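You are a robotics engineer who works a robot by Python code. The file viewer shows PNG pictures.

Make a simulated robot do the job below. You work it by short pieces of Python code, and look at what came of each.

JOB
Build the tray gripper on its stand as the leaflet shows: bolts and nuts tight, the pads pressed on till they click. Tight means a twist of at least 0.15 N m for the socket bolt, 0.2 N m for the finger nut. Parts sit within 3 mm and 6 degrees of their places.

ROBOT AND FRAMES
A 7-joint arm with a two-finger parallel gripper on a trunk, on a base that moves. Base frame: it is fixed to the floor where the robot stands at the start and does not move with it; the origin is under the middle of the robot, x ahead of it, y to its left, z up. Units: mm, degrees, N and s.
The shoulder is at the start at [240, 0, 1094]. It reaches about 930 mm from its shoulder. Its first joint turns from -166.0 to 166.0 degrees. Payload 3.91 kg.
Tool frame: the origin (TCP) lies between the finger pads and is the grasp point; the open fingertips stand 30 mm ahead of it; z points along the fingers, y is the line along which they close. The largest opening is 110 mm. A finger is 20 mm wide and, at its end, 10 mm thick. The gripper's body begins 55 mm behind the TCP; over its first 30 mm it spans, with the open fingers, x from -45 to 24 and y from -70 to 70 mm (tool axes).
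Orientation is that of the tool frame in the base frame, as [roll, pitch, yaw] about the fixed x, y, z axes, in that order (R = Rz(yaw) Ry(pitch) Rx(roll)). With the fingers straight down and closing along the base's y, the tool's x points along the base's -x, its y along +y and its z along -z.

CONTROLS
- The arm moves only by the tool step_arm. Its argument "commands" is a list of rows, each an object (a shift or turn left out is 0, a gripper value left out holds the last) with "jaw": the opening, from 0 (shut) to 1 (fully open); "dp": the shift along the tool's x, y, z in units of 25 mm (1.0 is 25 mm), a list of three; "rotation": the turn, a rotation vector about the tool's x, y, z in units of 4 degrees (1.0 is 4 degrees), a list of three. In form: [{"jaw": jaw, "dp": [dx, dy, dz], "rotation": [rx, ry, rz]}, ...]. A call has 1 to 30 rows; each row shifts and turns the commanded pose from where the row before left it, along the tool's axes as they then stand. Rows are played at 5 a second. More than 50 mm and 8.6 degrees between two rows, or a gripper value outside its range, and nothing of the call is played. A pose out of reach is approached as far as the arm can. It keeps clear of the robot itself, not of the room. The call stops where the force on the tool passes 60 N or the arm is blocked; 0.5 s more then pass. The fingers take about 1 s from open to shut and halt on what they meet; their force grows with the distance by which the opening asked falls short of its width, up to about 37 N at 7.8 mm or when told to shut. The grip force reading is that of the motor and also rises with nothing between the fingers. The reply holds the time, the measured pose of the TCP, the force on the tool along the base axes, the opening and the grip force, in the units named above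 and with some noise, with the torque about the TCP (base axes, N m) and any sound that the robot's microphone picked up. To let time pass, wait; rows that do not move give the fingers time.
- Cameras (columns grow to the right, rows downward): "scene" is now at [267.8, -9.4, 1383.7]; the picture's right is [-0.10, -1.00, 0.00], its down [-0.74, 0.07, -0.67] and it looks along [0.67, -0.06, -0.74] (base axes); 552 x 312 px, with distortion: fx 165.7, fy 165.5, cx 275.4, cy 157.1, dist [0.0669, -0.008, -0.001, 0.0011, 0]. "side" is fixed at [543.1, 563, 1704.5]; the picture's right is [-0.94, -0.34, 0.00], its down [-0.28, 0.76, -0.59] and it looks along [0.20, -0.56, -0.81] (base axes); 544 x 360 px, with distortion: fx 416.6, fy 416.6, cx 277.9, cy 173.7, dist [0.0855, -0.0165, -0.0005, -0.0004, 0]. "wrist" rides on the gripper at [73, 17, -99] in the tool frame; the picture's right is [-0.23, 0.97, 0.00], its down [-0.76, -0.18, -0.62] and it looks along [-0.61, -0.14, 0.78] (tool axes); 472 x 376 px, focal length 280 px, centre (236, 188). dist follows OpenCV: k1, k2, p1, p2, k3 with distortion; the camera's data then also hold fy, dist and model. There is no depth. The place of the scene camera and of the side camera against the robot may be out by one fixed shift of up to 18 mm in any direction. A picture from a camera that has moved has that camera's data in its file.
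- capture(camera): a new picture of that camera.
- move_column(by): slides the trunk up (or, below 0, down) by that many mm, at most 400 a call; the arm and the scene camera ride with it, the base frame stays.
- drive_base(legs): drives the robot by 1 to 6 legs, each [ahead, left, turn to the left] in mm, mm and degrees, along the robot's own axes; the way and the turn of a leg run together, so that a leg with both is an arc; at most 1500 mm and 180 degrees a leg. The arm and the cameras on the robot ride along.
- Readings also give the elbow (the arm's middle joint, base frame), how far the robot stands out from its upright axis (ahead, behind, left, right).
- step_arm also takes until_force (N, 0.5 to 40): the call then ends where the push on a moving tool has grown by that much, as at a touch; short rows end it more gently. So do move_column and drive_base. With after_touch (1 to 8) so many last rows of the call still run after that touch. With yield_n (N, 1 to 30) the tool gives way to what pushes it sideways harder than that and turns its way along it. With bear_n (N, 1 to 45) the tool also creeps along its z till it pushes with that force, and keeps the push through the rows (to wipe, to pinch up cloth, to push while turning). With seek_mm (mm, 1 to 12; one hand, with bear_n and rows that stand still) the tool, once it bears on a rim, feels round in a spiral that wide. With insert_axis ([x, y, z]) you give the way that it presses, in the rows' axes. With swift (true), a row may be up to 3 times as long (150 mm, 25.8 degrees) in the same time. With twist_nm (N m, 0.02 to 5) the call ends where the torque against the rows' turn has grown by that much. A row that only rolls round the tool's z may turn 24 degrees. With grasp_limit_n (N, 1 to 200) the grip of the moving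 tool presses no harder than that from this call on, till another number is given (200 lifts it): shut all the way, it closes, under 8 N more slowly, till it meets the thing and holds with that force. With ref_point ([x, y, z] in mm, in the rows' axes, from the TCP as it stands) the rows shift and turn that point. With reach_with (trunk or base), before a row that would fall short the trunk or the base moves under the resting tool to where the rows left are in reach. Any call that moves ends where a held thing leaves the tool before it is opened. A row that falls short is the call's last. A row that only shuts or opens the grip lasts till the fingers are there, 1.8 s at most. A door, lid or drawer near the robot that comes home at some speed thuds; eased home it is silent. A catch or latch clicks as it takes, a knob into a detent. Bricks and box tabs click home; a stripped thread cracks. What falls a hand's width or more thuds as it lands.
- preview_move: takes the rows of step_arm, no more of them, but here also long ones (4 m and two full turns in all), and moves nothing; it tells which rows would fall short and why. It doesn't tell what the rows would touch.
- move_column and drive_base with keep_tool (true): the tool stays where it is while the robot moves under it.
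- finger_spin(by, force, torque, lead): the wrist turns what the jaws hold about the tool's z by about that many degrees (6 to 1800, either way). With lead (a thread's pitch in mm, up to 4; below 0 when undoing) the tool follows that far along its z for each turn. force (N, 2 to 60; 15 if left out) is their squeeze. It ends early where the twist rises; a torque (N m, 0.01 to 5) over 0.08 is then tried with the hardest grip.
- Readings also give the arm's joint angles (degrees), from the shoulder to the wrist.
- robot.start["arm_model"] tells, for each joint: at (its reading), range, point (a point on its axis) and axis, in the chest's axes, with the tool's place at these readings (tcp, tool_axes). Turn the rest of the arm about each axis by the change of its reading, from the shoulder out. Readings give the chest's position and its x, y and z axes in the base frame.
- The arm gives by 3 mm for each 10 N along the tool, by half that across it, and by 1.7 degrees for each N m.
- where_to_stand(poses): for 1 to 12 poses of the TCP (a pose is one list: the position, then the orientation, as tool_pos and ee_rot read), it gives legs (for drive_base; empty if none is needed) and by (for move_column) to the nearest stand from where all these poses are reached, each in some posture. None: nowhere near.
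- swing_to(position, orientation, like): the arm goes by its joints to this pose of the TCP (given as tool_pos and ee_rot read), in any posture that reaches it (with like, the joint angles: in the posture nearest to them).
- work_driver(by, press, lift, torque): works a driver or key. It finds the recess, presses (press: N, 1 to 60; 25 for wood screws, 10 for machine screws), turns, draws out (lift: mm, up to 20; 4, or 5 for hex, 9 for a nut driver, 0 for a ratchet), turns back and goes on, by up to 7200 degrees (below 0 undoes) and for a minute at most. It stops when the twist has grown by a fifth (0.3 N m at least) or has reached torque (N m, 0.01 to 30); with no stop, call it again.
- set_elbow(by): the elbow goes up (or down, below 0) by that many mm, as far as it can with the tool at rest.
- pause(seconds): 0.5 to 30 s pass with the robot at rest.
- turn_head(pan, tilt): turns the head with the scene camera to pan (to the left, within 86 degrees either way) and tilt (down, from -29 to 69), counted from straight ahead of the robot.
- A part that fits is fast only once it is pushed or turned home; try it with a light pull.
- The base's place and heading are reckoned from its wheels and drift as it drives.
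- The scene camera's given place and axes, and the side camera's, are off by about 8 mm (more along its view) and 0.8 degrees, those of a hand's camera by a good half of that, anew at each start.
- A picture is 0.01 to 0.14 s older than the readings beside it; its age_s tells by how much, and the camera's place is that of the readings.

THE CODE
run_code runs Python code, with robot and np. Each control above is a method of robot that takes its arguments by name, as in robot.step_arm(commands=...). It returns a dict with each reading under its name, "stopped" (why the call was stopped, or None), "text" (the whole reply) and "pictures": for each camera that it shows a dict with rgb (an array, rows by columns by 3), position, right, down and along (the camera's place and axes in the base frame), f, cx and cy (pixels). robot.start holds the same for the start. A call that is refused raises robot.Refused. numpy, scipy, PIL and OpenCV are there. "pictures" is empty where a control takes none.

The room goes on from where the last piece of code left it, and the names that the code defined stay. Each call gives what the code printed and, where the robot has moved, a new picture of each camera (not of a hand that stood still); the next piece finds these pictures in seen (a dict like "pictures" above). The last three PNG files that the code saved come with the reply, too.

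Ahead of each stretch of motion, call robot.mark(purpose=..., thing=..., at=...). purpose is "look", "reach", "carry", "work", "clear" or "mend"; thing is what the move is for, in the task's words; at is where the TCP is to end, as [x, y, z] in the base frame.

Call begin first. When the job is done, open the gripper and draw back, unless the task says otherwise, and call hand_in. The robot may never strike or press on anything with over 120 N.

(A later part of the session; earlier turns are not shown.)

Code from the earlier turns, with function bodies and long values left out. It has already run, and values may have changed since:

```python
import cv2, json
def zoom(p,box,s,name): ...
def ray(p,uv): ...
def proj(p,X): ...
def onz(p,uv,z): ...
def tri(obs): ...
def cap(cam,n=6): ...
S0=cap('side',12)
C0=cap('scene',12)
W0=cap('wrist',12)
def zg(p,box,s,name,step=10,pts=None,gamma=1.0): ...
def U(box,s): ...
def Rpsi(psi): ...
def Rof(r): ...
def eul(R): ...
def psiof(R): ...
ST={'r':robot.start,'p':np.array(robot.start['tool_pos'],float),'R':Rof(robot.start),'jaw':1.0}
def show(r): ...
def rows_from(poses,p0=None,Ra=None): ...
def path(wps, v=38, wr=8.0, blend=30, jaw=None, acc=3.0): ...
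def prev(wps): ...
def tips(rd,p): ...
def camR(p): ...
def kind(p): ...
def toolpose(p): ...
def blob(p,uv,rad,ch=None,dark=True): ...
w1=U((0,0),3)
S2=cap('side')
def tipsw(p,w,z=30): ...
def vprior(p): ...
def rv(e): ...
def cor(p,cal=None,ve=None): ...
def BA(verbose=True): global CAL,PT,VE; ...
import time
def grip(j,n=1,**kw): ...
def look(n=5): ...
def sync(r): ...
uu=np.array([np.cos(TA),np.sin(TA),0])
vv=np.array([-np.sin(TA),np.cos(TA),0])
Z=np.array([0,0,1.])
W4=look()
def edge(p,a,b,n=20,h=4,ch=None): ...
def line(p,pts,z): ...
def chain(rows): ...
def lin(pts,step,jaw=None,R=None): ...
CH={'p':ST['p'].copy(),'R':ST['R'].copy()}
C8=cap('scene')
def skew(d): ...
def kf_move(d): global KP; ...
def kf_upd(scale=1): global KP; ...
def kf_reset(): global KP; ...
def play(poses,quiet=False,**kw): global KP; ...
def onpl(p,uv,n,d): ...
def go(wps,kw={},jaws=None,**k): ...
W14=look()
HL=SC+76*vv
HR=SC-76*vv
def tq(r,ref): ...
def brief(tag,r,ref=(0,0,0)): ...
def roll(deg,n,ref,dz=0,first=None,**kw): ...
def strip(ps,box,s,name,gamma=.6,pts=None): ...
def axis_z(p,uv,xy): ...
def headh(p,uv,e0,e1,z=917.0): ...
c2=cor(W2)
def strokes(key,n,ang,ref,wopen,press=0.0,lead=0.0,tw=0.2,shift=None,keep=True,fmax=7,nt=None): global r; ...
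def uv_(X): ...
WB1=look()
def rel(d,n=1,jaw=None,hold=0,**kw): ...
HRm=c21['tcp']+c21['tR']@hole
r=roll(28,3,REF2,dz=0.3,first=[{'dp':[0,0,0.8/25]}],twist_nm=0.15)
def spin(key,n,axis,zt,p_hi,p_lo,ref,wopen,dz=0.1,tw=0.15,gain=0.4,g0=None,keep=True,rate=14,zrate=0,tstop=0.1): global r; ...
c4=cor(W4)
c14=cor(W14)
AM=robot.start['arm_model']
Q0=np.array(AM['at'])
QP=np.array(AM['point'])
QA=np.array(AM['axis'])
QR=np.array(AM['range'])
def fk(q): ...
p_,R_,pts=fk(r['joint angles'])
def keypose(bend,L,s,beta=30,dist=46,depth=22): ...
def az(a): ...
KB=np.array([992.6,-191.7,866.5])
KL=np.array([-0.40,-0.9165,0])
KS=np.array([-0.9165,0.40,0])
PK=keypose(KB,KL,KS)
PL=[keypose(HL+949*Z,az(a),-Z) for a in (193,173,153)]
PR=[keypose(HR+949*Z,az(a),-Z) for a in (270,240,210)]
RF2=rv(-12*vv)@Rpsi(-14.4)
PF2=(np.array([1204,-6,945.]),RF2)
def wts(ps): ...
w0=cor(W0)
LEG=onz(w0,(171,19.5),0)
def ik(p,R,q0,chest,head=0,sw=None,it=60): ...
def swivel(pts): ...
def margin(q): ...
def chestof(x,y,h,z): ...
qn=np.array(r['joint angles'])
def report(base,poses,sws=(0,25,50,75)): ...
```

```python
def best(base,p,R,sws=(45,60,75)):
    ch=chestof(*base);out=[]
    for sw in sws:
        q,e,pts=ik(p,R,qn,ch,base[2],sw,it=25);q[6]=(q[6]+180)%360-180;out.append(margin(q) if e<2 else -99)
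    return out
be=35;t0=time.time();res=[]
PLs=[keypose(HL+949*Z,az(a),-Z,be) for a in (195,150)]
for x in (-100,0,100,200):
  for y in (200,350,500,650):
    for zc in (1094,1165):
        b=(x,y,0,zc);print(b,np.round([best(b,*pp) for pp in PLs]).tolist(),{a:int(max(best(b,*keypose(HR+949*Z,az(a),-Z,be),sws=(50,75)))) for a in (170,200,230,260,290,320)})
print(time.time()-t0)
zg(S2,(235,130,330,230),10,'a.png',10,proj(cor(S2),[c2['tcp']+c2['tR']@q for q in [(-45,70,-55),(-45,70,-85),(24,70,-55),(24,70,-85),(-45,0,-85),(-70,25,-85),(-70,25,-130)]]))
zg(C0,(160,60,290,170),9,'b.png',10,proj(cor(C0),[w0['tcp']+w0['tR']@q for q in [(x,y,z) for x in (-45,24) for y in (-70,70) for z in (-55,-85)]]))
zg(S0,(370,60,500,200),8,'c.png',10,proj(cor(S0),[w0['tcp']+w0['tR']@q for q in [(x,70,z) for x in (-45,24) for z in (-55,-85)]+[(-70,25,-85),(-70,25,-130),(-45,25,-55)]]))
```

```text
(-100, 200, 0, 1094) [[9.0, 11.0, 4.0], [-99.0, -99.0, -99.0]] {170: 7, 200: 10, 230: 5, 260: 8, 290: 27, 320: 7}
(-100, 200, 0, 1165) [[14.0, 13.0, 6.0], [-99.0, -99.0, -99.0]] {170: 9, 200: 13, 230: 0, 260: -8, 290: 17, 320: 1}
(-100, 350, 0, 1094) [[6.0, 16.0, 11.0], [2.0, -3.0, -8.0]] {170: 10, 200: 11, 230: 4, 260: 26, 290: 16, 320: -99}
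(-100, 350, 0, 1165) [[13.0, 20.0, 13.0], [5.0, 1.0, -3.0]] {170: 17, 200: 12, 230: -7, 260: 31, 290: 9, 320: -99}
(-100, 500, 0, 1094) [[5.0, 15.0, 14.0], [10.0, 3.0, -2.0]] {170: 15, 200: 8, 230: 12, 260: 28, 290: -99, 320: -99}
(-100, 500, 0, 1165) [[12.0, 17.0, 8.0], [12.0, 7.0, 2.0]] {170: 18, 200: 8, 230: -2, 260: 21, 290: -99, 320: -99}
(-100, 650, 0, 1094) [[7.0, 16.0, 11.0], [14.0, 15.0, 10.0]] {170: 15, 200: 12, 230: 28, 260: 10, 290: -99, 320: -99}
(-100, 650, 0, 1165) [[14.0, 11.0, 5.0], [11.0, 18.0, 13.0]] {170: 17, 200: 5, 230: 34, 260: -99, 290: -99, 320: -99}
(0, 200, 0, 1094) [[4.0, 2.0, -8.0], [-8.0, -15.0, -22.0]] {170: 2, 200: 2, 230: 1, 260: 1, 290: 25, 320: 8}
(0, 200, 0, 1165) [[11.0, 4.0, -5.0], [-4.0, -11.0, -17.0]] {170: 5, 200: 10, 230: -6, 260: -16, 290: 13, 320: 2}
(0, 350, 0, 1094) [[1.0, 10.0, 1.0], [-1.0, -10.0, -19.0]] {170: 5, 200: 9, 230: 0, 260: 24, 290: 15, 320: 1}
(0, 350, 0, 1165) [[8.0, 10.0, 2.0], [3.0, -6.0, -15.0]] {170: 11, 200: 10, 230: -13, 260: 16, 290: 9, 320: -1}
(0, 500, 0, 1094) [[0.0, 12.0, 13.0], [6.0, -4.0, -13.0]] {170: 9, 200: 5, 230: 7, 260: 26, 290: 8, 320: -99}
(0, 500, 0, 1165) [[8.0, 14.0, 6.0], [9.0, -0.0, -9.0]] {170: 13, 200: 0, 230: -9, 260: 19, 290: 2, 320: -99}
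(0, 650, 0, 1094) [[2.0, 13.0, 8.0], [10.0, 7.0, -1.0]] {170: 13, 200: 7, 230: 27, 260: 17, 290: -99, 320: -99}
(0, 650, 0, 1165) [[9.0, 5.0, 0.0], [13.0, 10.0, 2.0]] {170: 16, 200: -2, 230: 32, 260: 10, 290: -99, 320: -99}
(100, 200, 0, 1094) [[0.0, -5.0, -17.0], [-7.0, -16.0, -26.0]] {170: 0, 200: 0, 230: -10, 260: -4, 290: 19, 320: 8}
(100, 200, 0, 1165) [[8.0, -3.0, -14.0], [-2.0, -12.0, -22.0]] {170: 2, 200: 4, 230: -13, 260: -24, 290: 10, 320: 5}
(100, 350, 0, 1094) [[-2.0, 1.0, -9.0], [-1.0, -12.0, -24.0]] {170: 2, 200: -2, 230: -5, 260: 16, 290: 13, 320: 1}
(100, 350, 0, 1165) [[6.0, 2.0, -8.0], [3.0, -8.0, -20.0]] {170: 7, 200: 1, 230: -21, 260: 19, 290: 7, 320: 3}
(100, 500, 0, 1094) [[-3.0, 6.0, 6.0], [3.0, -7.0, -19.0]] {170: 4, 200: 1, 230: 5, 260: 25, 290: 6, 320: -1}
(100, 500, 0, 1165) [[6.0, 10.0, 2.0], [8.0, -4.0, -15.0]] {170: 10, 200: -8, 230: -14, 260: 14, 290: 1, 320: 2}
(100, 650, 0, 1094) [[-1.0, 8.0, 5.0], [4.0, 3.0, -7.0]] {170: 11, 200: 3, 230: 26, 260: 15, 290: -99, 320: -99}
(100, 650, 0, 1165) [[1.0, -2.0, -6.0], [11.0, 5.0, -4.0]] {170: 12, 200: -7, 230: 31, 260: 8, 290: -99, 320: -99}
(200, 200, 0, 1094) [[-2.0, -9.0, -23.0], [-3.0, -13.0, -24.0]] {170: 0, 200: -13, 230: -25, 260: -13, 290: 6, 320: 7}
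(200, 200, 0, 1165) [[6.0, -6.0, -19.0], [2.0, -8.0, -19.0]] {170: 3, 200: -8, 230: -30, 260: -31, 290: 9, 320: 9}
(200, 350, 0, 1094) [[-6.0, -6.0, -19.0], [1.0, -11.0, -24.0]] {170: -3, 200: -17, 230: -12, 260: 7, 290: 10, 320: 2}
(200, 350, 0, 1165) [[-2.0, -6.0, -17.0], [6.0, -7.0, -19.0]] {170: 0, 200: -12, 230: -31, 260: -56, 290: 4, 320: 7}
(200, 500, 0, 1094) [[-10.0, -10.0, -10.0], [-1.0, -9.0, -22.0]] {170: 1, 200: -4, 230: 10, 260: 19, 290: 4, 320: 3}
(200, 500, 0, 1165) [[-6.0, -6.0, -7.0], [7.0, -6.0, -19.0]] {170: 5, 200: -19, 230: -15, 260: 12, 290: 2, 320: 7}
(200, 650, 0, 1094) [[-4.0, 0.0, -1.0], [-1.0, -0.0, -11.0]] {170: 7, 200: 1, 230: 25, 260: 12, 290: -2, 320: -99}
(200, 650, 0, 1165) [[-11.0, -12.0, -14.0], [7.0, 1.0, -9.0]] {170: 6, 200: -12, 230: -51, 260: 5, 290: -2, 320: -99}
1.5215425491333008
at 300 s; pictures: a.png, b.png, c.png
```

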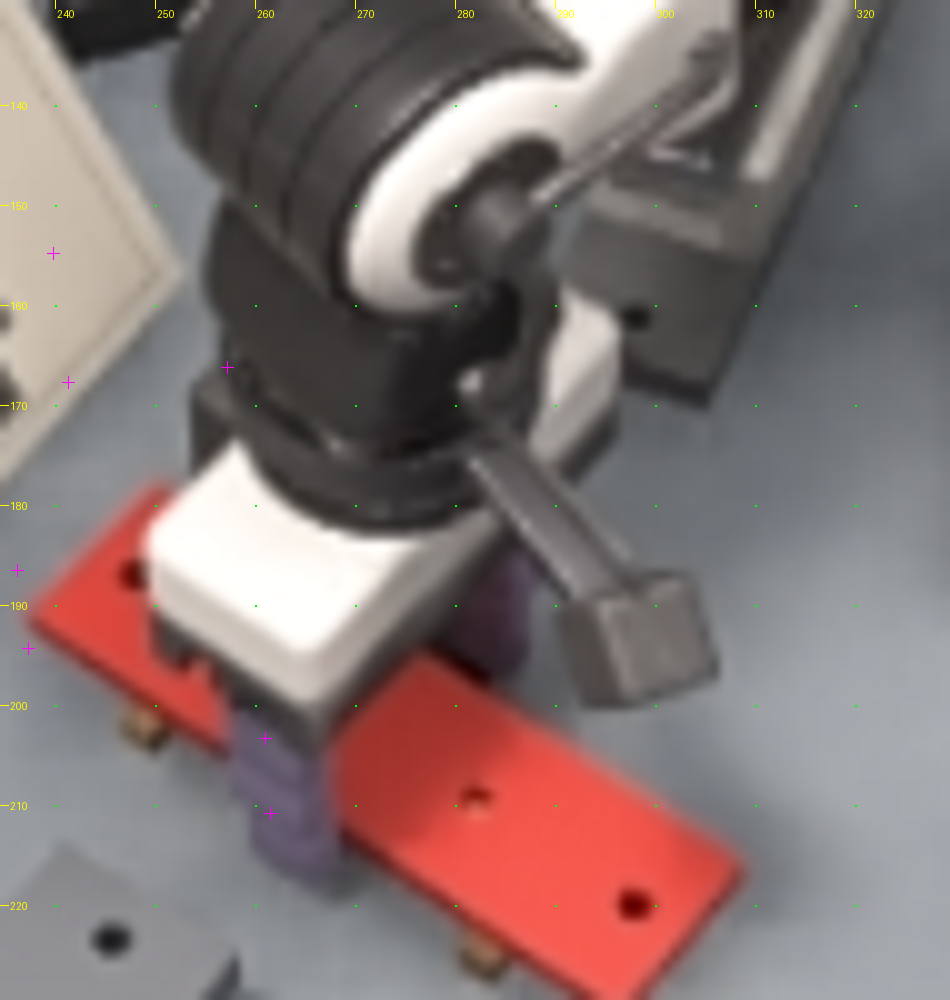

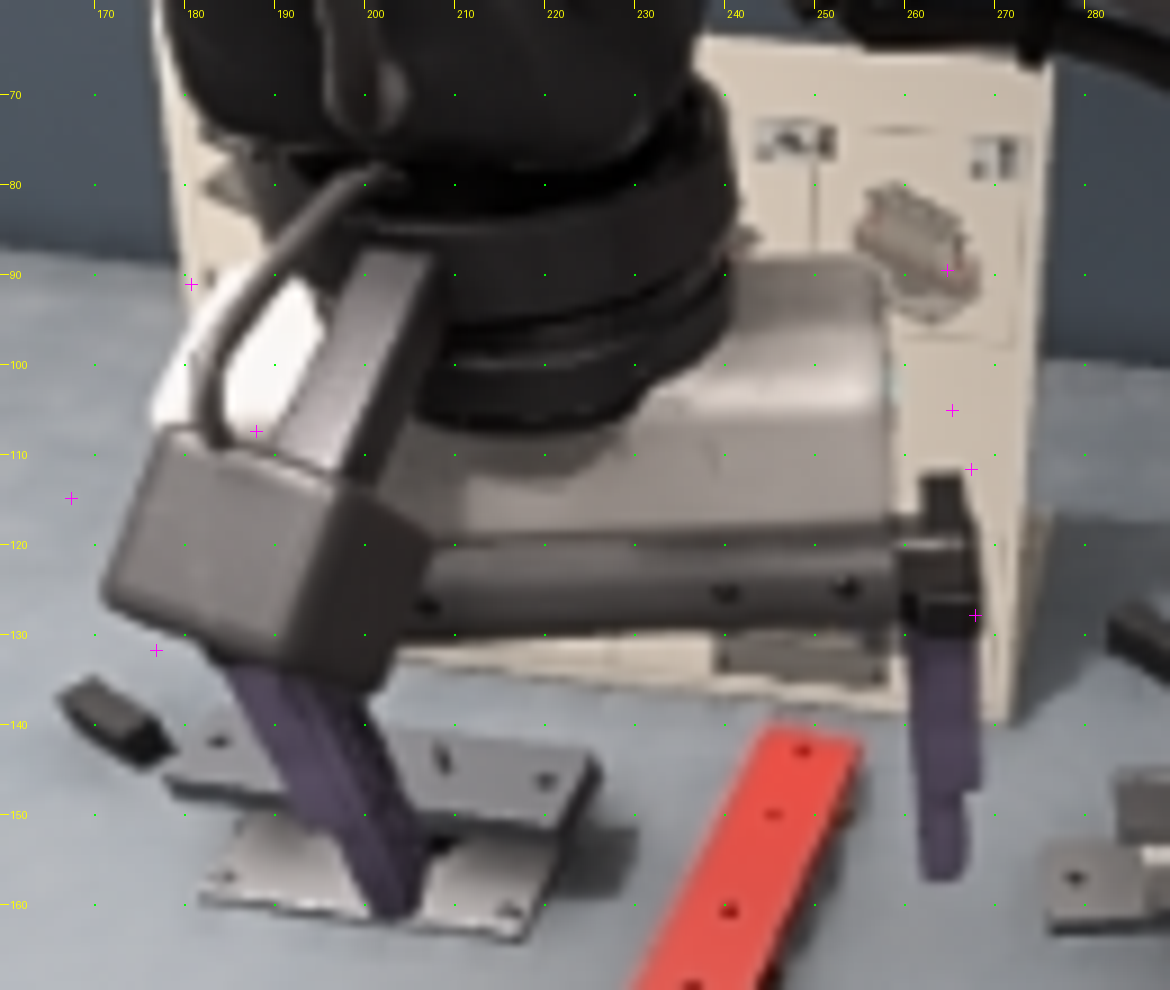

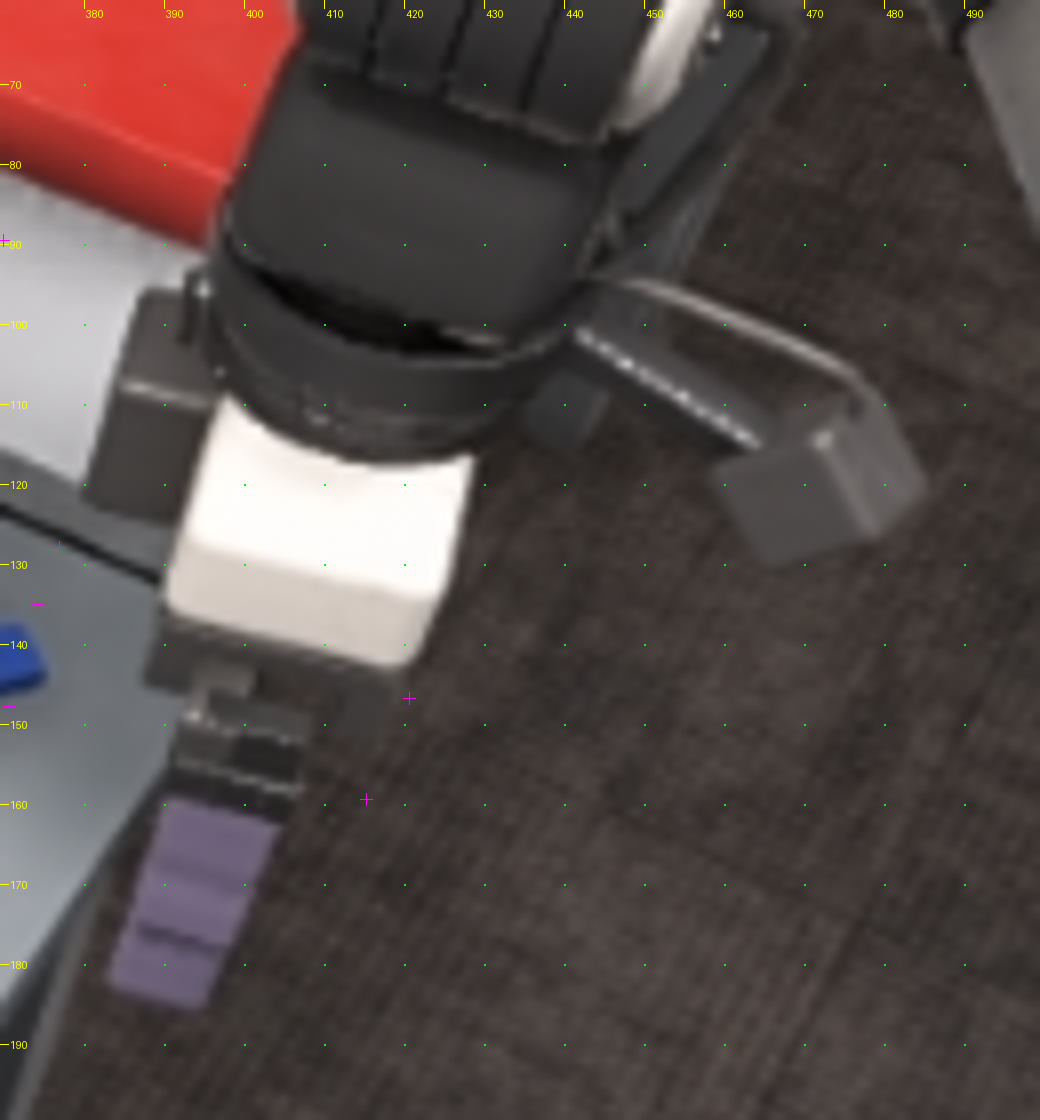

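```python
be=42
PK=keypose(KB,KL,KS,be,43,26)
print('key')
for b in [(200,0,0),(230,0,0),(260,30,0),(230,-30,-10),(300,60,-10),(330,90,-14),(330,90,0)]:
    for zc in (1094,1165):
        ch=chestof(*b,zc);o=[ik(*PK,qn,ch,b[2],sw) for sw in (60,80)]
        print(b,zc,'leg',np.hypot(b[0]-LEG[0],b[1]-LEG[1]).round(),[(q.round().tolist(),round(e)) for q,e,_ in o],'f2',np.round(best((*b,zc),*PF2)))
PLs=[keypose(HL+949*Z,az(a),-Z,be,43,26) for a in (195,175,155)]
for h in (0,):
 for x in (-60,0,60,120):
  for y in (250,350,450,550):
    for zc in (1165,):
        b=(x,y,h,zc);print(b,np.round([best(b,*pp) for pp in PLs]).tolist(),{a:int(max(best(b,*keypose(HR+949*Z,az(a),-Z,be,43,26),sws=(50,75)))) for a in (160,180,200,220,240,260,280,300,320)})
zg(WB1,(215,135,260,180),18,'a.png',5,gamma=.5)
```

```text
key
(200, 0, 0) 1094 leg 416.0 [([56.0, 95.0, -120.0, 45.0, -19.0, 94.0, -76.0], 0), ([59.0, 88.0, -102.0, 45.0, -36.0, 98.0, -69.0], 0)] f2 [-99 -99 -99]
(200, 0, 0) 1165 leg 416.0 [([53.0, 88.0, -122.0, 38.0, -21.0, 93.0, -81.0], 0), ([55.0, 82.0, -104.0, 38.0, -39.0, 97.0, -75.0], 0)] f2 [-99 -99 -99]
(230, 0, 0) 1094 leg 391.0 [([62.0, 98.0, -120.0, 57.0, -19.0, 90.0, -75.0], 0), ([66.0, 89.0, -102.0, 57.0, -37.0, 94.0, -67.0], 0)] f2 [15. 19. 25.]
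(230, 0, 0) 1165 leg 391.0 [([60.0, 91.0, -122.0, 51.0, -21.0, 88.0, -80.0], 0), ([63.0, 83.0, -105.0, 51.0, -39.0, 92.0, -72.0], 0)] f2 [14. 25. 30.]
(260, 30, 0) 1094 leg 385.0 [([67.0, 98.0, -120.0, 58.0, -20.0, 92.0, -78.0], 0), ([70.0, 89.0, -102.0, 58.0, -37.0, 96.0, -69.0], 0)] f2 [10. 16. 23.]
(260, 30, 0) 1165 leg 385.0 [([64.0, 91.0, -122.0, 53.0, -23.0, 90.0, -82.0], 0), ([68.0, 83.0, -105.0, 53.0, -41.0, 94.0, -74.0], 0)] f2 [15. 22. 28.]
(230, -30, -10) 1094 leg 375.0 [([53.0, 101.0, -119.0, 70.0, -18.0, 79.0, -70.0], 0), ([57.0, 90.0, -102.0, 70.0, -36.0, 85.0, -60.0], 0)] f2 [15. 21. 25.]
(230, -30, -10) 1165 leg 375.0 [([51.0, 94.0, -122.0, 66.0, -20.0, 77.0, -74.0], 0), ([55.0, 84.0, -106.0, 66.0, -39.0, 82.0, -65.0], 0)] f2 [13. 26. 31.]
(300, 60, -10) 1094 leg 376.0 [([63.0, 101.0, -119.0, 70.0, -21.0, 87.0, -76.0], 0), ([68.0, 90.0, -102.0, 70.0, -38.0, 92.0, -66.0], 0)] f2 [ 6. 13. 22.]
(300, 60, -10) 1165 leg 376.0 [([61.0, 94.0, -122.0, 66.0, -24.0, 84.0, -80.0], 0), ([66.0, 84.0, -106.0, 66.0, -41.0, 90.0, -71.0], 0)] f2 [11. 19. 27.]
(330, 90, -14) 1094 leg 380.0 [([63.0, 101.0, -119.0, 73.0, -22.0, 87.0, -78.0], 0), ([68.0, 90.0, -102.0, 73.0, -38.0, 93.0, -67.0], 0)] f2 [ 3. 12. 21.]
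(330, 90, -14) 1165 leg 380.0 [([61.0, 95.0, -122.0, 69.0, -25.0, 84.0, -81.0], 0), ([66.0, 84.0, -106.0, 69.0, -42.0, 90.0, -72.0], 0)] f2 [ 9. 17. 26.]
(330, 90, 0) 1094 leg 380.0 [([76.0, 98.0, -120.0, 60.0, -24.0, 96.0, -83.0], 0), ([79.0, 89.0, -102.0, 60.0, -40.0, 101.0, -74.0], 0)] f2 [ 3. 12. 21.]
(330, 90, 0) 1165 leg 380.0 [([73.0, 92.0, -122.0, 56.0, -26.0, 93.0, -86.0], 0), ([77.0, 83.0, -105.0, 56.0, -43.0, 99.0, -79.0], 0)] f2 [ 9. 17. 26.]
(-60, 250, 0, 1165) [[12.0, 13.0, 6.0], [13.0, 4.0, -4.0], [4.0, -3.0, -9.0]] {160: 6, 180: 13, 200: 11, 220: -6, 240: -17, 260: -17, 280: 16, 300: 5, 320: -1}
(-60, 350, 0, 1165) [[11.0, 18.0, 9.0], [14.0, 7.0, -0.0], [8.0, -0.0, -8.0]] {160: 11, 180: 13, 200: 5, 220: -13, 240: -17, 260: 15, 280: 14, 300: 2, 320: -99}
(-60, 450, 0, 1165) [[10.0, 12.0, 3.0], [13.0, 13.0, 6.0], [12.0, 4.0, -3.0]] {160: 16, 180: 13, 200: -1, 220: -13, 240: -11, 260: 17, 280: 6, 300: -99, 320: -99}
(-60, 550, 0, 1165) [[10.0, 5.0, -1.0], [13.0, 21.0, 10.0], [13.0, 10.0, 3.0]] {160: 17, 180: 12, 200: -6, 220: -10, 240: 17, 260: 13, 280: -99, 300: -99, 320: -99}
(0, 250, 0, 1165) [[10.0, 7.0, -1.0], [9.0, -1.0, -10.0], [2.0, -7.0, -16.0]] {160: 4, 180: 10, 200: 10, 220: -10, 240: -21, 260: -22, 280: 14, 300: 5, 320: 0}
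(0, 350, 0, 1165) [[8.0, 12.0, 5.0], [11.0, 2.0, -7.0], [6.0, -4.0, -13.0]] {160: 8, 180: 11, 200: 2, 220: -17, 240: -21, 260: -27, 280: 15, 300: 2, 320: -2}
(0, 450, 0, 1165) [[8.0, 10.0, 1.0], [10.0, 8.0, 0.0], [10.0, -0.0, -9.0]] {160: 14, 180: 11, 200: -6, 220: -17, 240: -16, 260: 16, 280: 5, 300: -1, 320: -99}
(0, 550, 0, 1165) [[7.0, 2.0, -4.0], [10.0, 16.0, 10.0], [14.0, 6.0, -2.0]] {160: 15, 180: 8, 200: -10, 220: -14, 240: 16, 260: 14, 280: 2, 300: -99, 320: -99}
(60, 250, 0, 1165) [[8.0, 1.0, -8.0], [7.0, -5.0, -15.0], [1.0, -10.0, -20.0]] {160: 2, 180: 6, 200: 5, 220: -15, 240: -26, 260: -27, 280: 12, 300: 4, 320: 1}
(60, 350, 0, 1165) [[7.0, 6.0, -1.0], [9.0, -2.0, -12.0], [4.0, -7.0, -18.0]] {160: 5, 180: 10, 200: -2, 220: -22, 240: -25, 260: -27, 280: 14, 300: 2, 320: 0}
(60, 450, 0, 1165) [[7.0, 8.0, -1.0], [8.0, 3.0, -5.0], [8.0, -3.0, -14.0]] {160: 12, 180: 10, 200: -11, 220: -21, 240: -20, 260: 15, 280: 4, 300: -1, 320: -99}
(60, 550, 0, 1165) [[3.0, -2.0, -7.0], [8.0, 12.0, 5.0], [11.0, 2.0, -7.0]] {160: 12, 180: 4, 200: -14, 220: -18, 240: -26, 260: 13, 280: 2, 300: -99, 320: -99}
(120, 250, 0, 1165) [[7.0, -4.0, -14.0], [5.0, -7.0, -19.0], [1.0, -10.0, -22.0]] {160: 1, 180: 2, 200: -3, 220: -23, 240: -33, 260: -30, 280: 11, 300: 7, 320: 3}
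(120, 350, 0, 1165) [[6.0, -1.0, -8.0], [7.0, -5.0, -17.0], [4.0, -8.0, -20.0]] {160: 3, 180: 4, 200: -8, 220: -28, 240: -29, 260: -30, 280: 11, 300: 3, 320: 3}
(120, 450, 0, 1165) [[3.0, 3.0, -4.0], [7.0, -1.0, -11.0], [6.0, -6.0, -17.0]] {160: 8, 180: 7, 200: -19, 220: -25, 240: -23, 260: 13, 280: 3, 300: 0, 320: 3}
(120, 550, 0, 1165) [[-2.0, -7.0, -12.0], [7.0, 7.0, 1.0], [9.0, -1.0, -11.0]] {160: 11, 180: -1, 200: -18, 220: -21, 240: -25, 260: 11, 280: 1, 300: -2, 320: -99}
at 300 s; pictures: a.png
```

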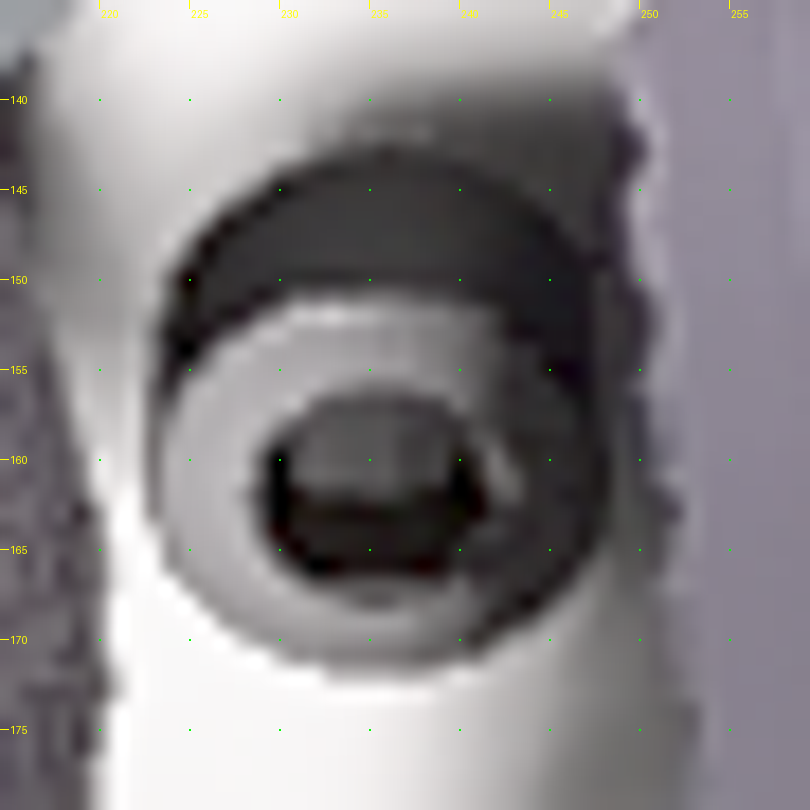

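```python
robot.mark(purpose='clear',thing='socket bolt',at=(HR-34*vv+975*Z).tolist())
r=grip(17.2/110);kf_reset()
p=CH['p']
r=go([(p+14*Z,CH['R']),(HR-34*vv+975*Z,Rpsi(-118))],v=12,blend=5)
WB2=look(10);cb2=cor(WB2);u0,v0=proj(cb2,HRm+8*Z)[0];u0=int(u0);v0=int(v0)
zg(WB2,(u0-22,v0-22,u0+23,v0+23),18,'a.png',5,gamma=.5);print(u0,v0)
```

```text
t 300.8 pos [779.1, 154.0, 950.6] rot [-179.9, -0.1, 59.5] psi -120.5 F [0.5, 0.2, 0.5] T [-0.01, -0.03, 0.03] w 17.3 g 0.0 stopped None
  j [28.6, 103.6, -94.8, 88.7, -76.3, 85.5, -0.5] elbow [563.8, -135.3, 1174.8] chest [140.4, -0.1, 1092.9]
  > mean force: [-1.08, 1.85, 0.04]
  > joints allow a turn about the tool's z of: [180.0, -170.0]
t 302.4 pos [770.6, 127.8, 974.4] rot [179.9, -0.3, 61.7] psi -118.3 F [-0.7, -0.3, 0.3] T [-0.02, -0.01, -0.05] w 17.3 g 0.0 stopped None
  j [33.1, 105.4, -92.4, 91.7, -74.7, 87.0, -3.8] elbow [551.8, -159.2, 1185.5] chest [140.4, -0.1, 1092.9]
  > joints allow a turn about the tool's z of: [180.0, -170.0]
  pose [771.39 127.46 974.05] err [-0.66  1.85 -0.95] [ 0.2  -0.25 -0.41] vs chain [-0.66  1.85 -0.95] [ 0.2  -0.25 -0.41]
206 78
at 302 s; pictures: scene, wrist, side, a.png
```

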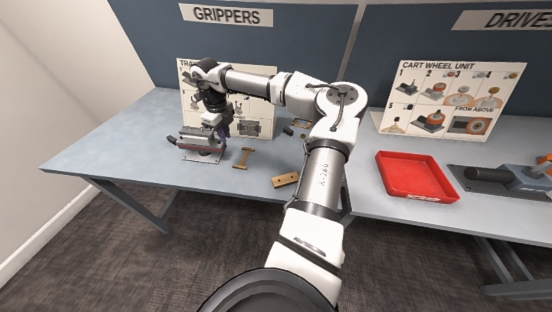

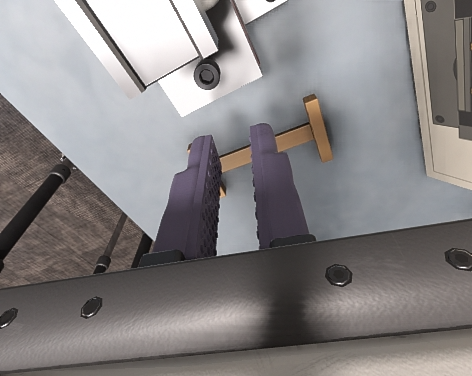

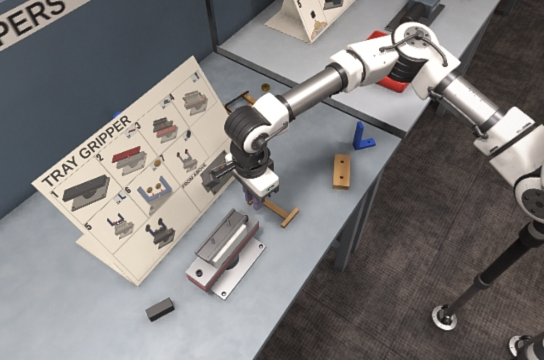

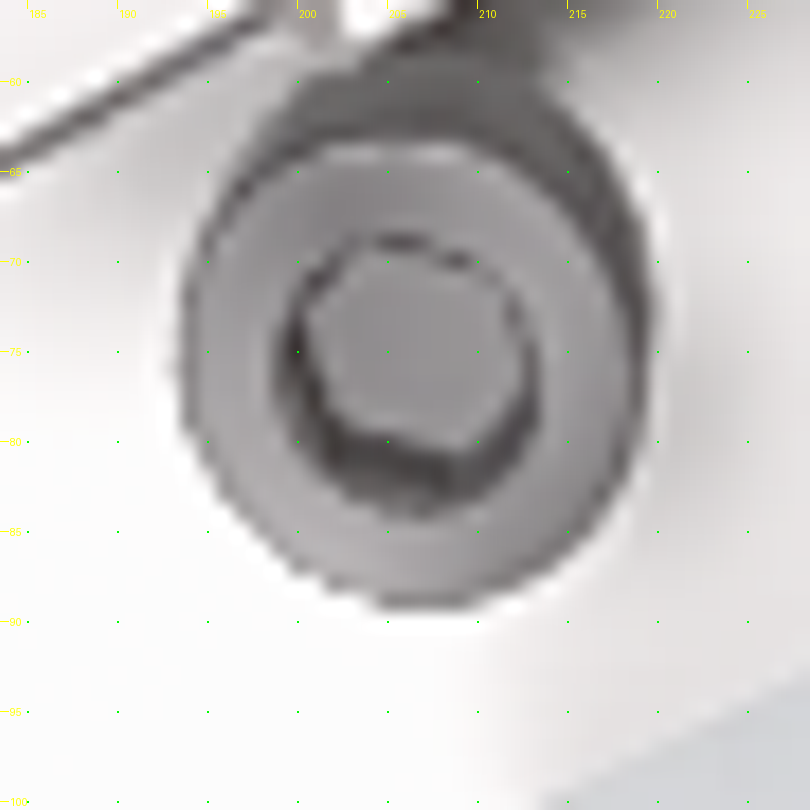

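```python
def taz(d): return np.degrees(np.arctan2(d@vv,d@uu))
a=U((184,56),18);V=[onz(cb2,a(*q),920) for q in [(303,318),(338,428),(455,455),(525,375),(497,275),(375,245)]]
print([round(taz(V[(i+1)%6]-V[i])%60,1) for i in range(6)],[round(taz(V[i+3]-V[i])%60,1) for i in range(3)],[np.linalg.norm(V[i+3]-V[i]).round(2) for i in range(3)])
print('head',onz(cb2,a(409,378),924.5),[onz(cb2,a(415,349),z) for z in (922,920,918)])
b=U((215,135),18);cb1=cor(WB1)
print(taz(onz(cb1,b(455,503),920)-onz(cb1,b(320,495),920))%60,taz(onz(cb1,b(440,576),924)-onz(cb1,b(320,576),924))%60,onz(cb1,b(380,490),924.5))
be=35
PK=keypose(KB,KL,KS,be,44,25);print(PK,eul(PK[1]))
for b_ in [(215,0,0,1094),(200,0,0,1094),(215,0,0,1130)]:
    ch=chestof(*b_)
    for sw in (60,80):
        q,e,pts=ik(*PK,qn,ch,0,sw);print(b_,q.round(),round(e),pts[[3,5]].round())
pre=PK[0]-60*PK[1][:,2]+20*Z-[210,0,0];print(pre)
prev([(ST['p']+[-10,-80,40],ST['R']),(pre,PK[1])])
sc=cor(S0);print('neighbour top',tri([(sc,(218,47)),(cor(C0),U((130,20),5)(1027,424))]), tri([(sc,(347,59.5)),(cor(C8),(377.5,151))]))
print('left wall',uv_(onz(cor(C8),(2,285),0)),uv_(onz(cor(C8),(100,190),0)))
```

```text
[np.float64(17.1), np.float64(20.1), np.float64(19.4), np.float64(16.3), np.float64(19.6), np.float64(15.2)] [np.float64(18.8), np.float64(14.3), np.float64(21.2)] [np.float64(6.35), np.float64(6.32), np.float64(6.03)]
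head [779.92 158.35 924.5 ] [array([779.92, 158.39, 922.  ]), array([779.37, 158.08, 920.  ]), array([778.83, 157.76, 918.  ])]
16.39024027598788 20.43982034924057 [817.2 304.4 924.5]
(array([ 978.65, -249.26,  884.23]), array([[ 0.59,  0.79, -0.15],
       [ 0.64, -0.35,  0.69],
       [ 0.5 , -0.5 , -0.71]])) [-144.82288786920785, -29.783896089855215, 47.12594586754216]
(215, 0, 0, 1094) [  57.   97. -120.   50.  -24.   94.  -74.] 0 [[ 675. -285. 1122.]
 [1009. -391. 1030.]]
(215, 0, 0, 1094) [  60.   89. -101.   50.  -42.   98.  -67.] 0 [[ 664. -294. 1083.]
 [1009. -391. 1030.]]
(200, 0, 0, 1094) [  54.   96. -120.   44.  -24.   96.  -75.] 0 [[ 677. -271. 1113.]
 [1009. -391. 1030.]]
(200, 0, 0, 1094) [  56.   89. -101.   44.  -42.  100.  -69.] 0 [[ 668. -280. 1080.]
 [1009. -391. 1030.]]
(215, 0, 0, 1130) [  56.   94. -121.   48.  -26.   92.  -76.] 0 [[ 681. -282. 1137.]
 [1009. -391. 1030.]]
(215, 0, 0, 1130) [  59.   86. -103.   48.  -43.   97.  -69.] 0 [[ 668. -290. 1100.]
 [1009. -391. 1030.]]
[ 777.41 -290.63  946.8 ]
every row is in reach
neighbour top (array([1145.17, -461.01,  841.93]), [2.5, 2.5]) (array([ 715.14, -481.91,  883.93]), [3.1, 3.1])
left wall [ 194.2 1700.6    0. ] [ 852.88 1704.76    0.  ]
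at 302 s; pictures: scene, wrist, side
```

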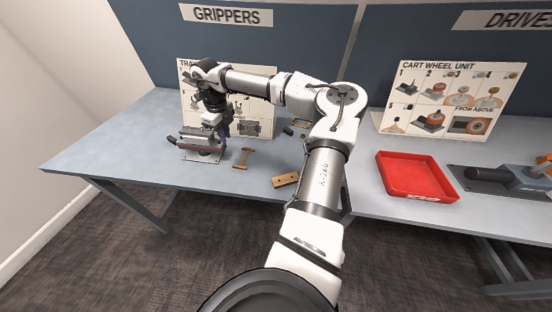

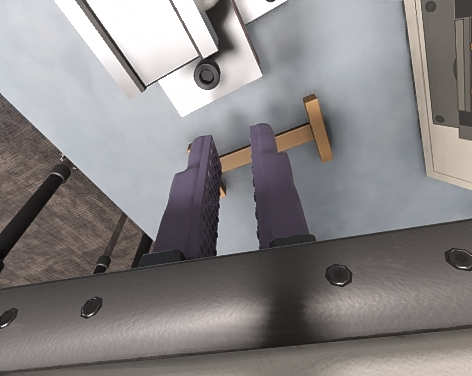

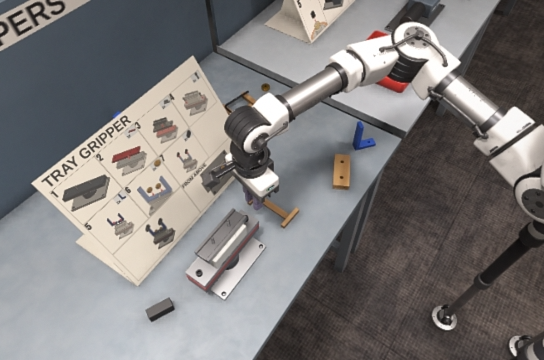

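```python
robot.mark(purpose='reach',thing='hex key',at=PK[0].tolist())
pre=PK[0]-45*PK[1][:,2]+55*Z-[215,0,0]
p=CH['p']
r=go([(p+[-10,-70,20],CH['R']),(pre,PK[1])],v=36,wr=7,blend=30,jaws=[(0.3,0.16)])
r=robot.drive_base(legs=[[215,0,0]]);sync(r);show(r);print(r['robot x, y, heading'],ST['cam']);kf_reset()
K1=look();SK1=cap('side');CK1=cap('scene');ck1=cor(K1)
zg(K1,None,3,'a.png',20,proj(ck1,[PT[k] for k in ['keybend','keyend','nut1','nut2','pad1','leaf_BR']]))
```

```text
t 305.6 pos [771.4, -281.3, 971.4] rot [-144.7, -29.6, 47.3] psi -132.7 F [0.3, 0.4, 0.3] T [0.0, 0.03, 0.01] w 17.3 g 0.1 stopped None
  j [55.8, 89.2, -81.9, 38.3, -55.0, 114.1, -63.8] elbow [472.5, -276.5, 1090.4] chest [140.5, -0.1, 1092.9]
  > joints allow a turn about the tool's z of: [250.0, -110.0]
  pose [ 771.67 -280.61  971.11] err [ 1.45 -0.32 -0.04] [-0.07  0.25  0.2 ] vs chain [ 1.45 -0.32 -0.04] [-0.07  0.25  0.2 ]
t 307.7 pos [984.7, -280.3, 972.1] rot [-144.7, -29.4, 47.5] psi -132.5 F [0.4, -0.3, -0.9] T [0.0, -0.05, -0.01] w 17.3 g 0.0 stopped None
  j [55.9, 89.3, -81.9, 38.5, -55.1, 114.0, -63.7] elbow [681.4, -280.0, 1094.1] chest [351.9, 1.0, 1094.5]
[214.3, -0.4, 0.1] [ 984.95 -278.5   972.35]
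at 308 s; pictures: scene, wrist, side, a.png
```

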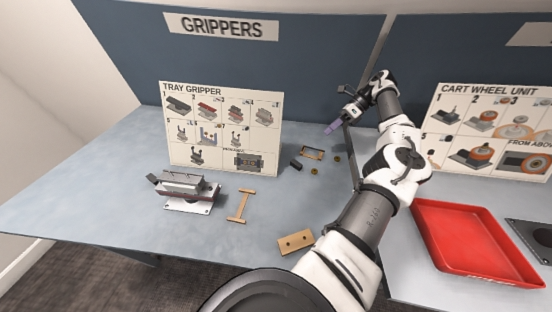

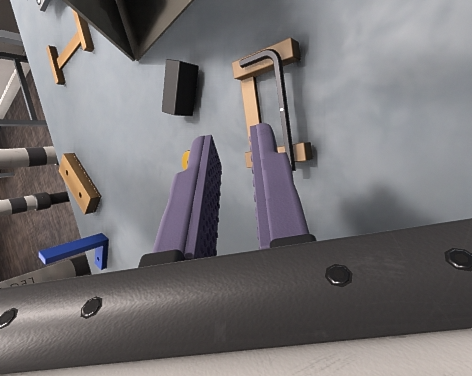

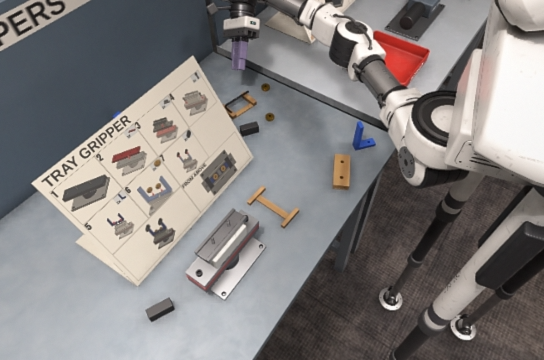

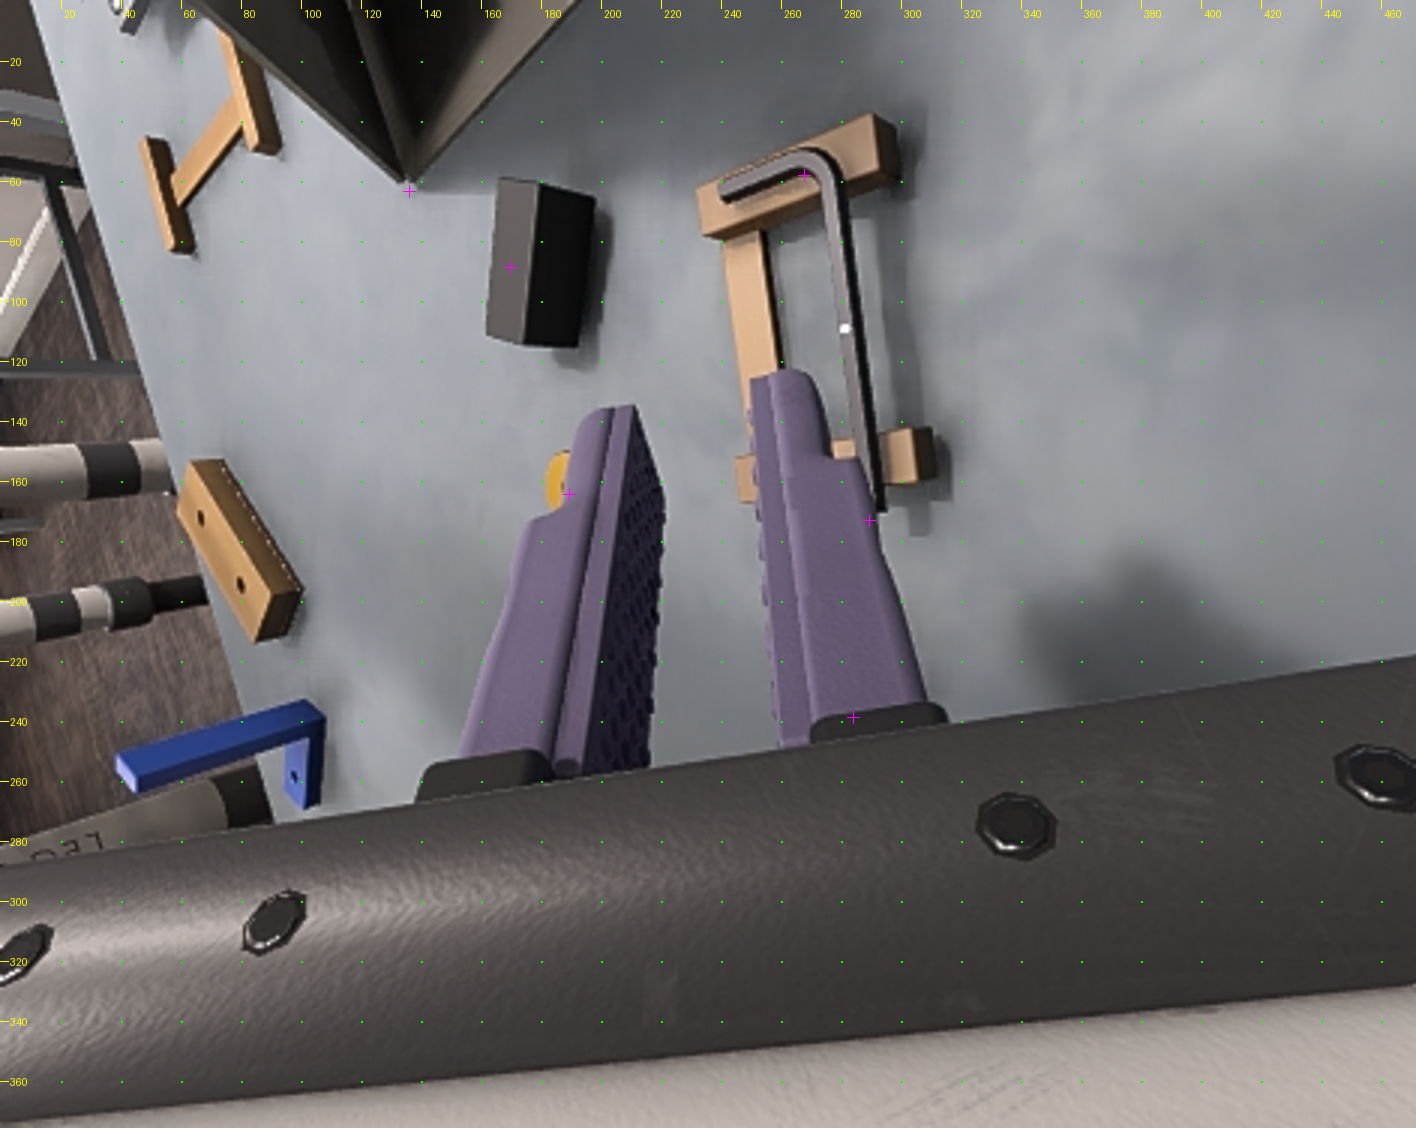

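```python
zg(K1,(220,30,330,185),8,'a.png',10,gamma=.7)
zg(CK1,(280,135,350,185),16,'b.png',5,gamma=.8)
```

```text
at 308 s; pictures: a.png, b.png
```

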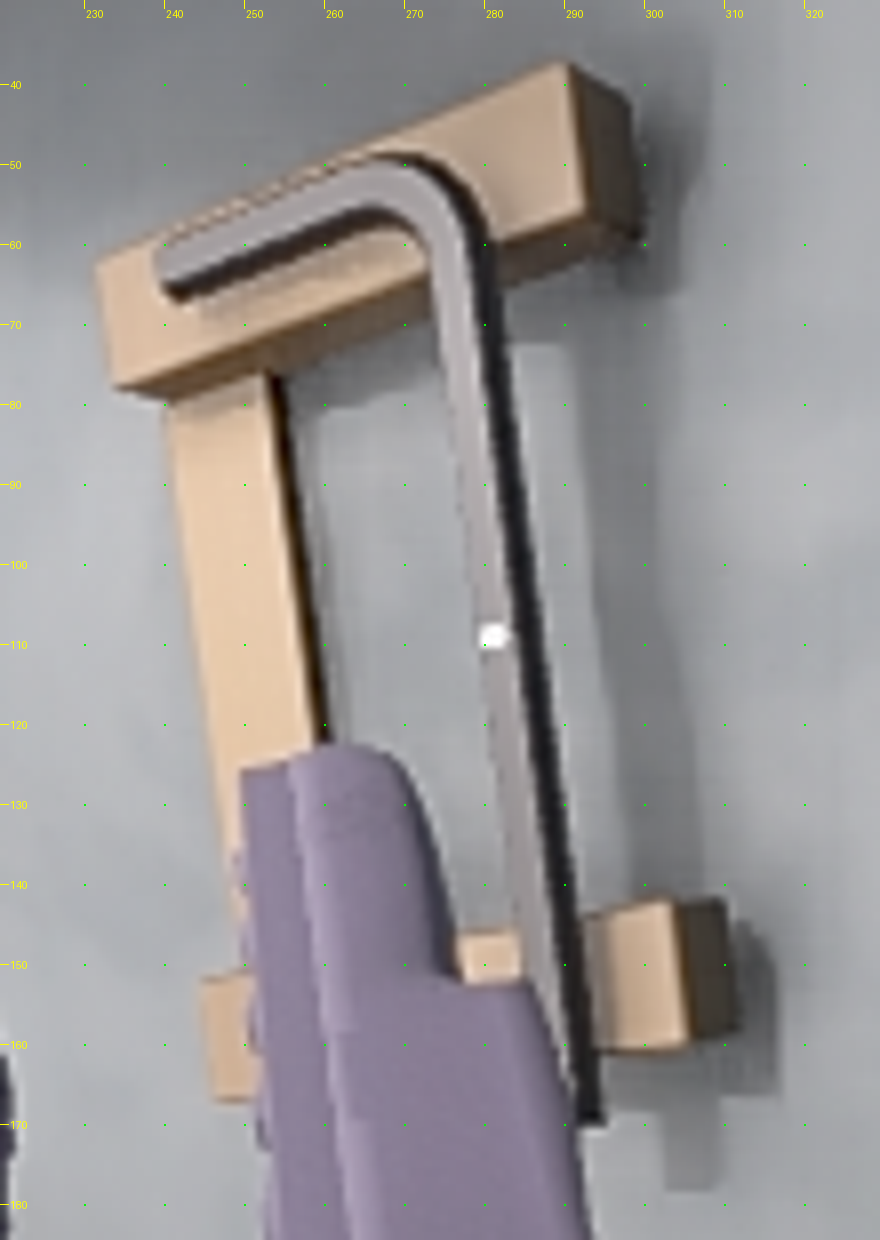

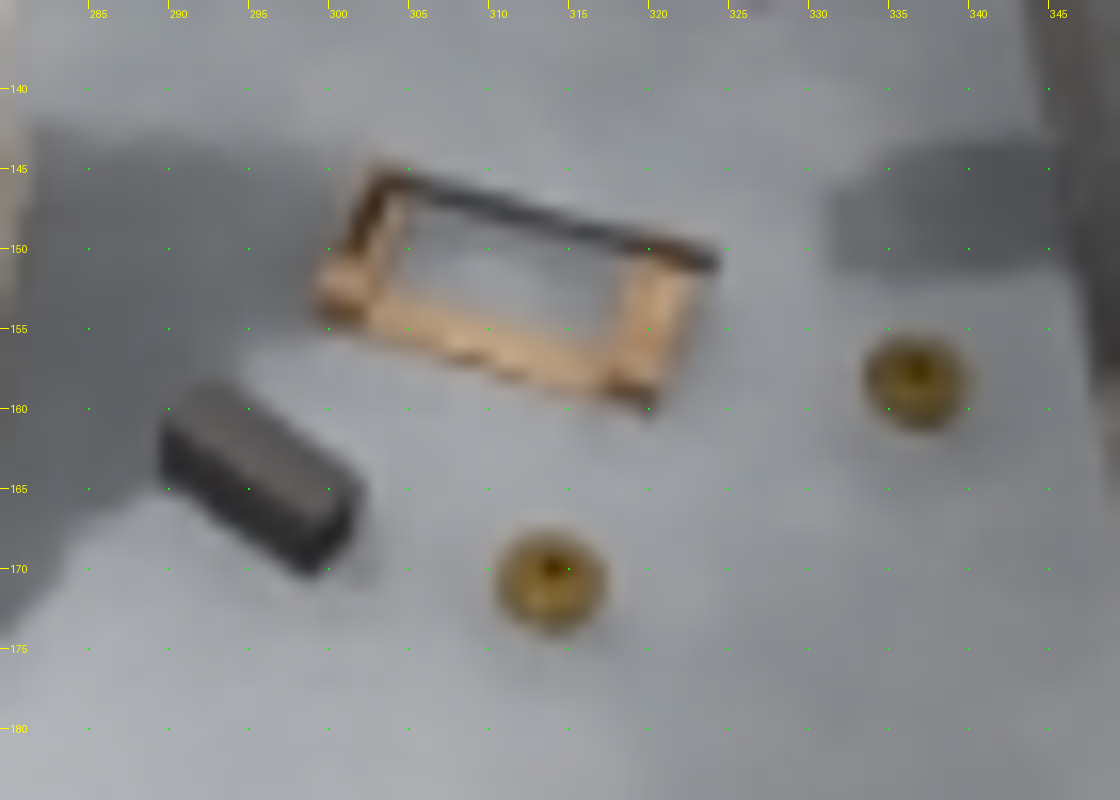

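```python
a=U((220,30),8);b=U((280,135),16);cc=cor(CK1)
for top,bot in [((566,62),(632,101)),((586,213),(646,238)),((671,900),(724,897)),((689,1048),(739,1033))]:
    B=onz(ck1,a(*bot),847.5);print(B,axis_z(ck1,a(*top),B))
print('short end',tri([(ck1,a(158,262)),(cc,b(357,248)),(cor(S0),(231,112))]))
print('long end',tri([(ck1,a(585,1127)),(cc,b(722,265)),(cor(S0),(248.3,90.6))]))
print('nut1',onz(cc,b(553,567),861.6),PT['nut1'],'fing_h',onz(ck1,w1(294,776),856.6),PT['fing_h'],'wood',onz(ck1,w1(255,642),864.5),PT['wood_c1'])
for zt in (866,868):
    m,an,sd=line(ck1,edge(K1,a(474,300),a(563,1020),h=2),zt);m2,an2,sd2=line(ck1,edge(K1,a(190,272),a(340,213),h=1.5),zt)
    print(zt,m,an,sd,m2,an2,sd2,onz(ck1,a(494,636),zt),onz(ck1,a(158,265),zt))
```

```text
[1012.15 -189.08  847.5 ] [1012.18 -189.06  861.82]
[1006.25 -200.42  847.5 ] [1006.02 -200.53  860.48]
[ 977.75 -257.65  847.5 ] [ 977.81 -257.54  860.4 ]
[ 971.57 -269.8   847.5 ] [ 971.41 -270.2   860.16]
short end (array([ 970.4 , -175.74,  868.52]), [1.5, 1.8, 2.1])
long end (array([ 958.89, -273.05,  866.31]), [2.2, 0.6, 2.2])
nut1 [ 866.99 -204.94  861.6 ] [ 864.13 -204.47  862.15] fing_h [ 576.33 -205.3   856.6 ] [ 581.16 -209.74  856.59] wood [ 614.11 -137.49  864.5 ] [ 615.08 -140.96  864.62]
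866 [ 979.76 -231.33  866.  ] -116.43014912065723 0.20843018242297817 [ 980.84 -180.84  866.  ] -26.547790636054415 0.1058246434231819 [ 979.15 -227.75  866.  ] [ 970.23 -173.19  866.  ]
868 [ 980.5  -232.06  868.  ] -116.43014912065723 0.20632808966057656 [ 981.58 -182.08  868.  ] -26.547790636054476 0.10475736413360197 [ 979.9  -228.51  868.  ] [ 971.08 -174.51  868.  ]
at 308 s; pictures: none, as the robot has not moved
```

```python
KB=np.array([999.6,-188.6,864.0]);an=np.radians(-116.45);KL=np.array([np.cos(an),np.sin(an),0]);KS=np.cross(KL,Z);print(KS)
KM=-np.cos(np.radians(30))*Z+.5*KS
PK=keypose(KB,KL,KS,35,48,26)
r=go([(PK[0]-40*KM,PK[1]),(PK[0]-20*KM,PK[1])],v=18,blend=10,jaw=13/110)
K2=look();ck2=cor(K2)
zg(K2,(150,30,330,210),6,'a.png',10,proj(ck2,[KB+3*Z+k*KL for k in (10,30,48,70)]+[KB+3*Z+k*KS for k in (15,32.6)]+[[1012.18,-189.06,861],[1006.1,-200.5,861]]),gamma=.7)
```

```text
[-0.9   0.45  0.  ]
t 309.5 pos [991.5, -254.9, 898.4] rot [-144.7, -29.8, 44.1] psi -135.9 F [-0.1, -1.1, 0.8] T [0.01, 0.04, 0.03] w 13.4 g 0.0 stopped None
  j [58.7, 82.7, -83.3, 46.6, -57.2, 104.7, -60.4] elbow [669.1, -288.5, 1052.2] chest [353.1, 0.1, 1092.9]
  > joints allow a turn about the tool's z of: [250.0, -110.0]
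  pose [ 991.02 -255.44  898.72] err [ 0.96 -1.31 -1.04] [ 0.01  0.11 -0.14] vs chain [ 0.96 -1.31 -1.04] [ 0.01  0.11 -0.14]
at 309 s; pictures: scene, wrist, side, a.png
```

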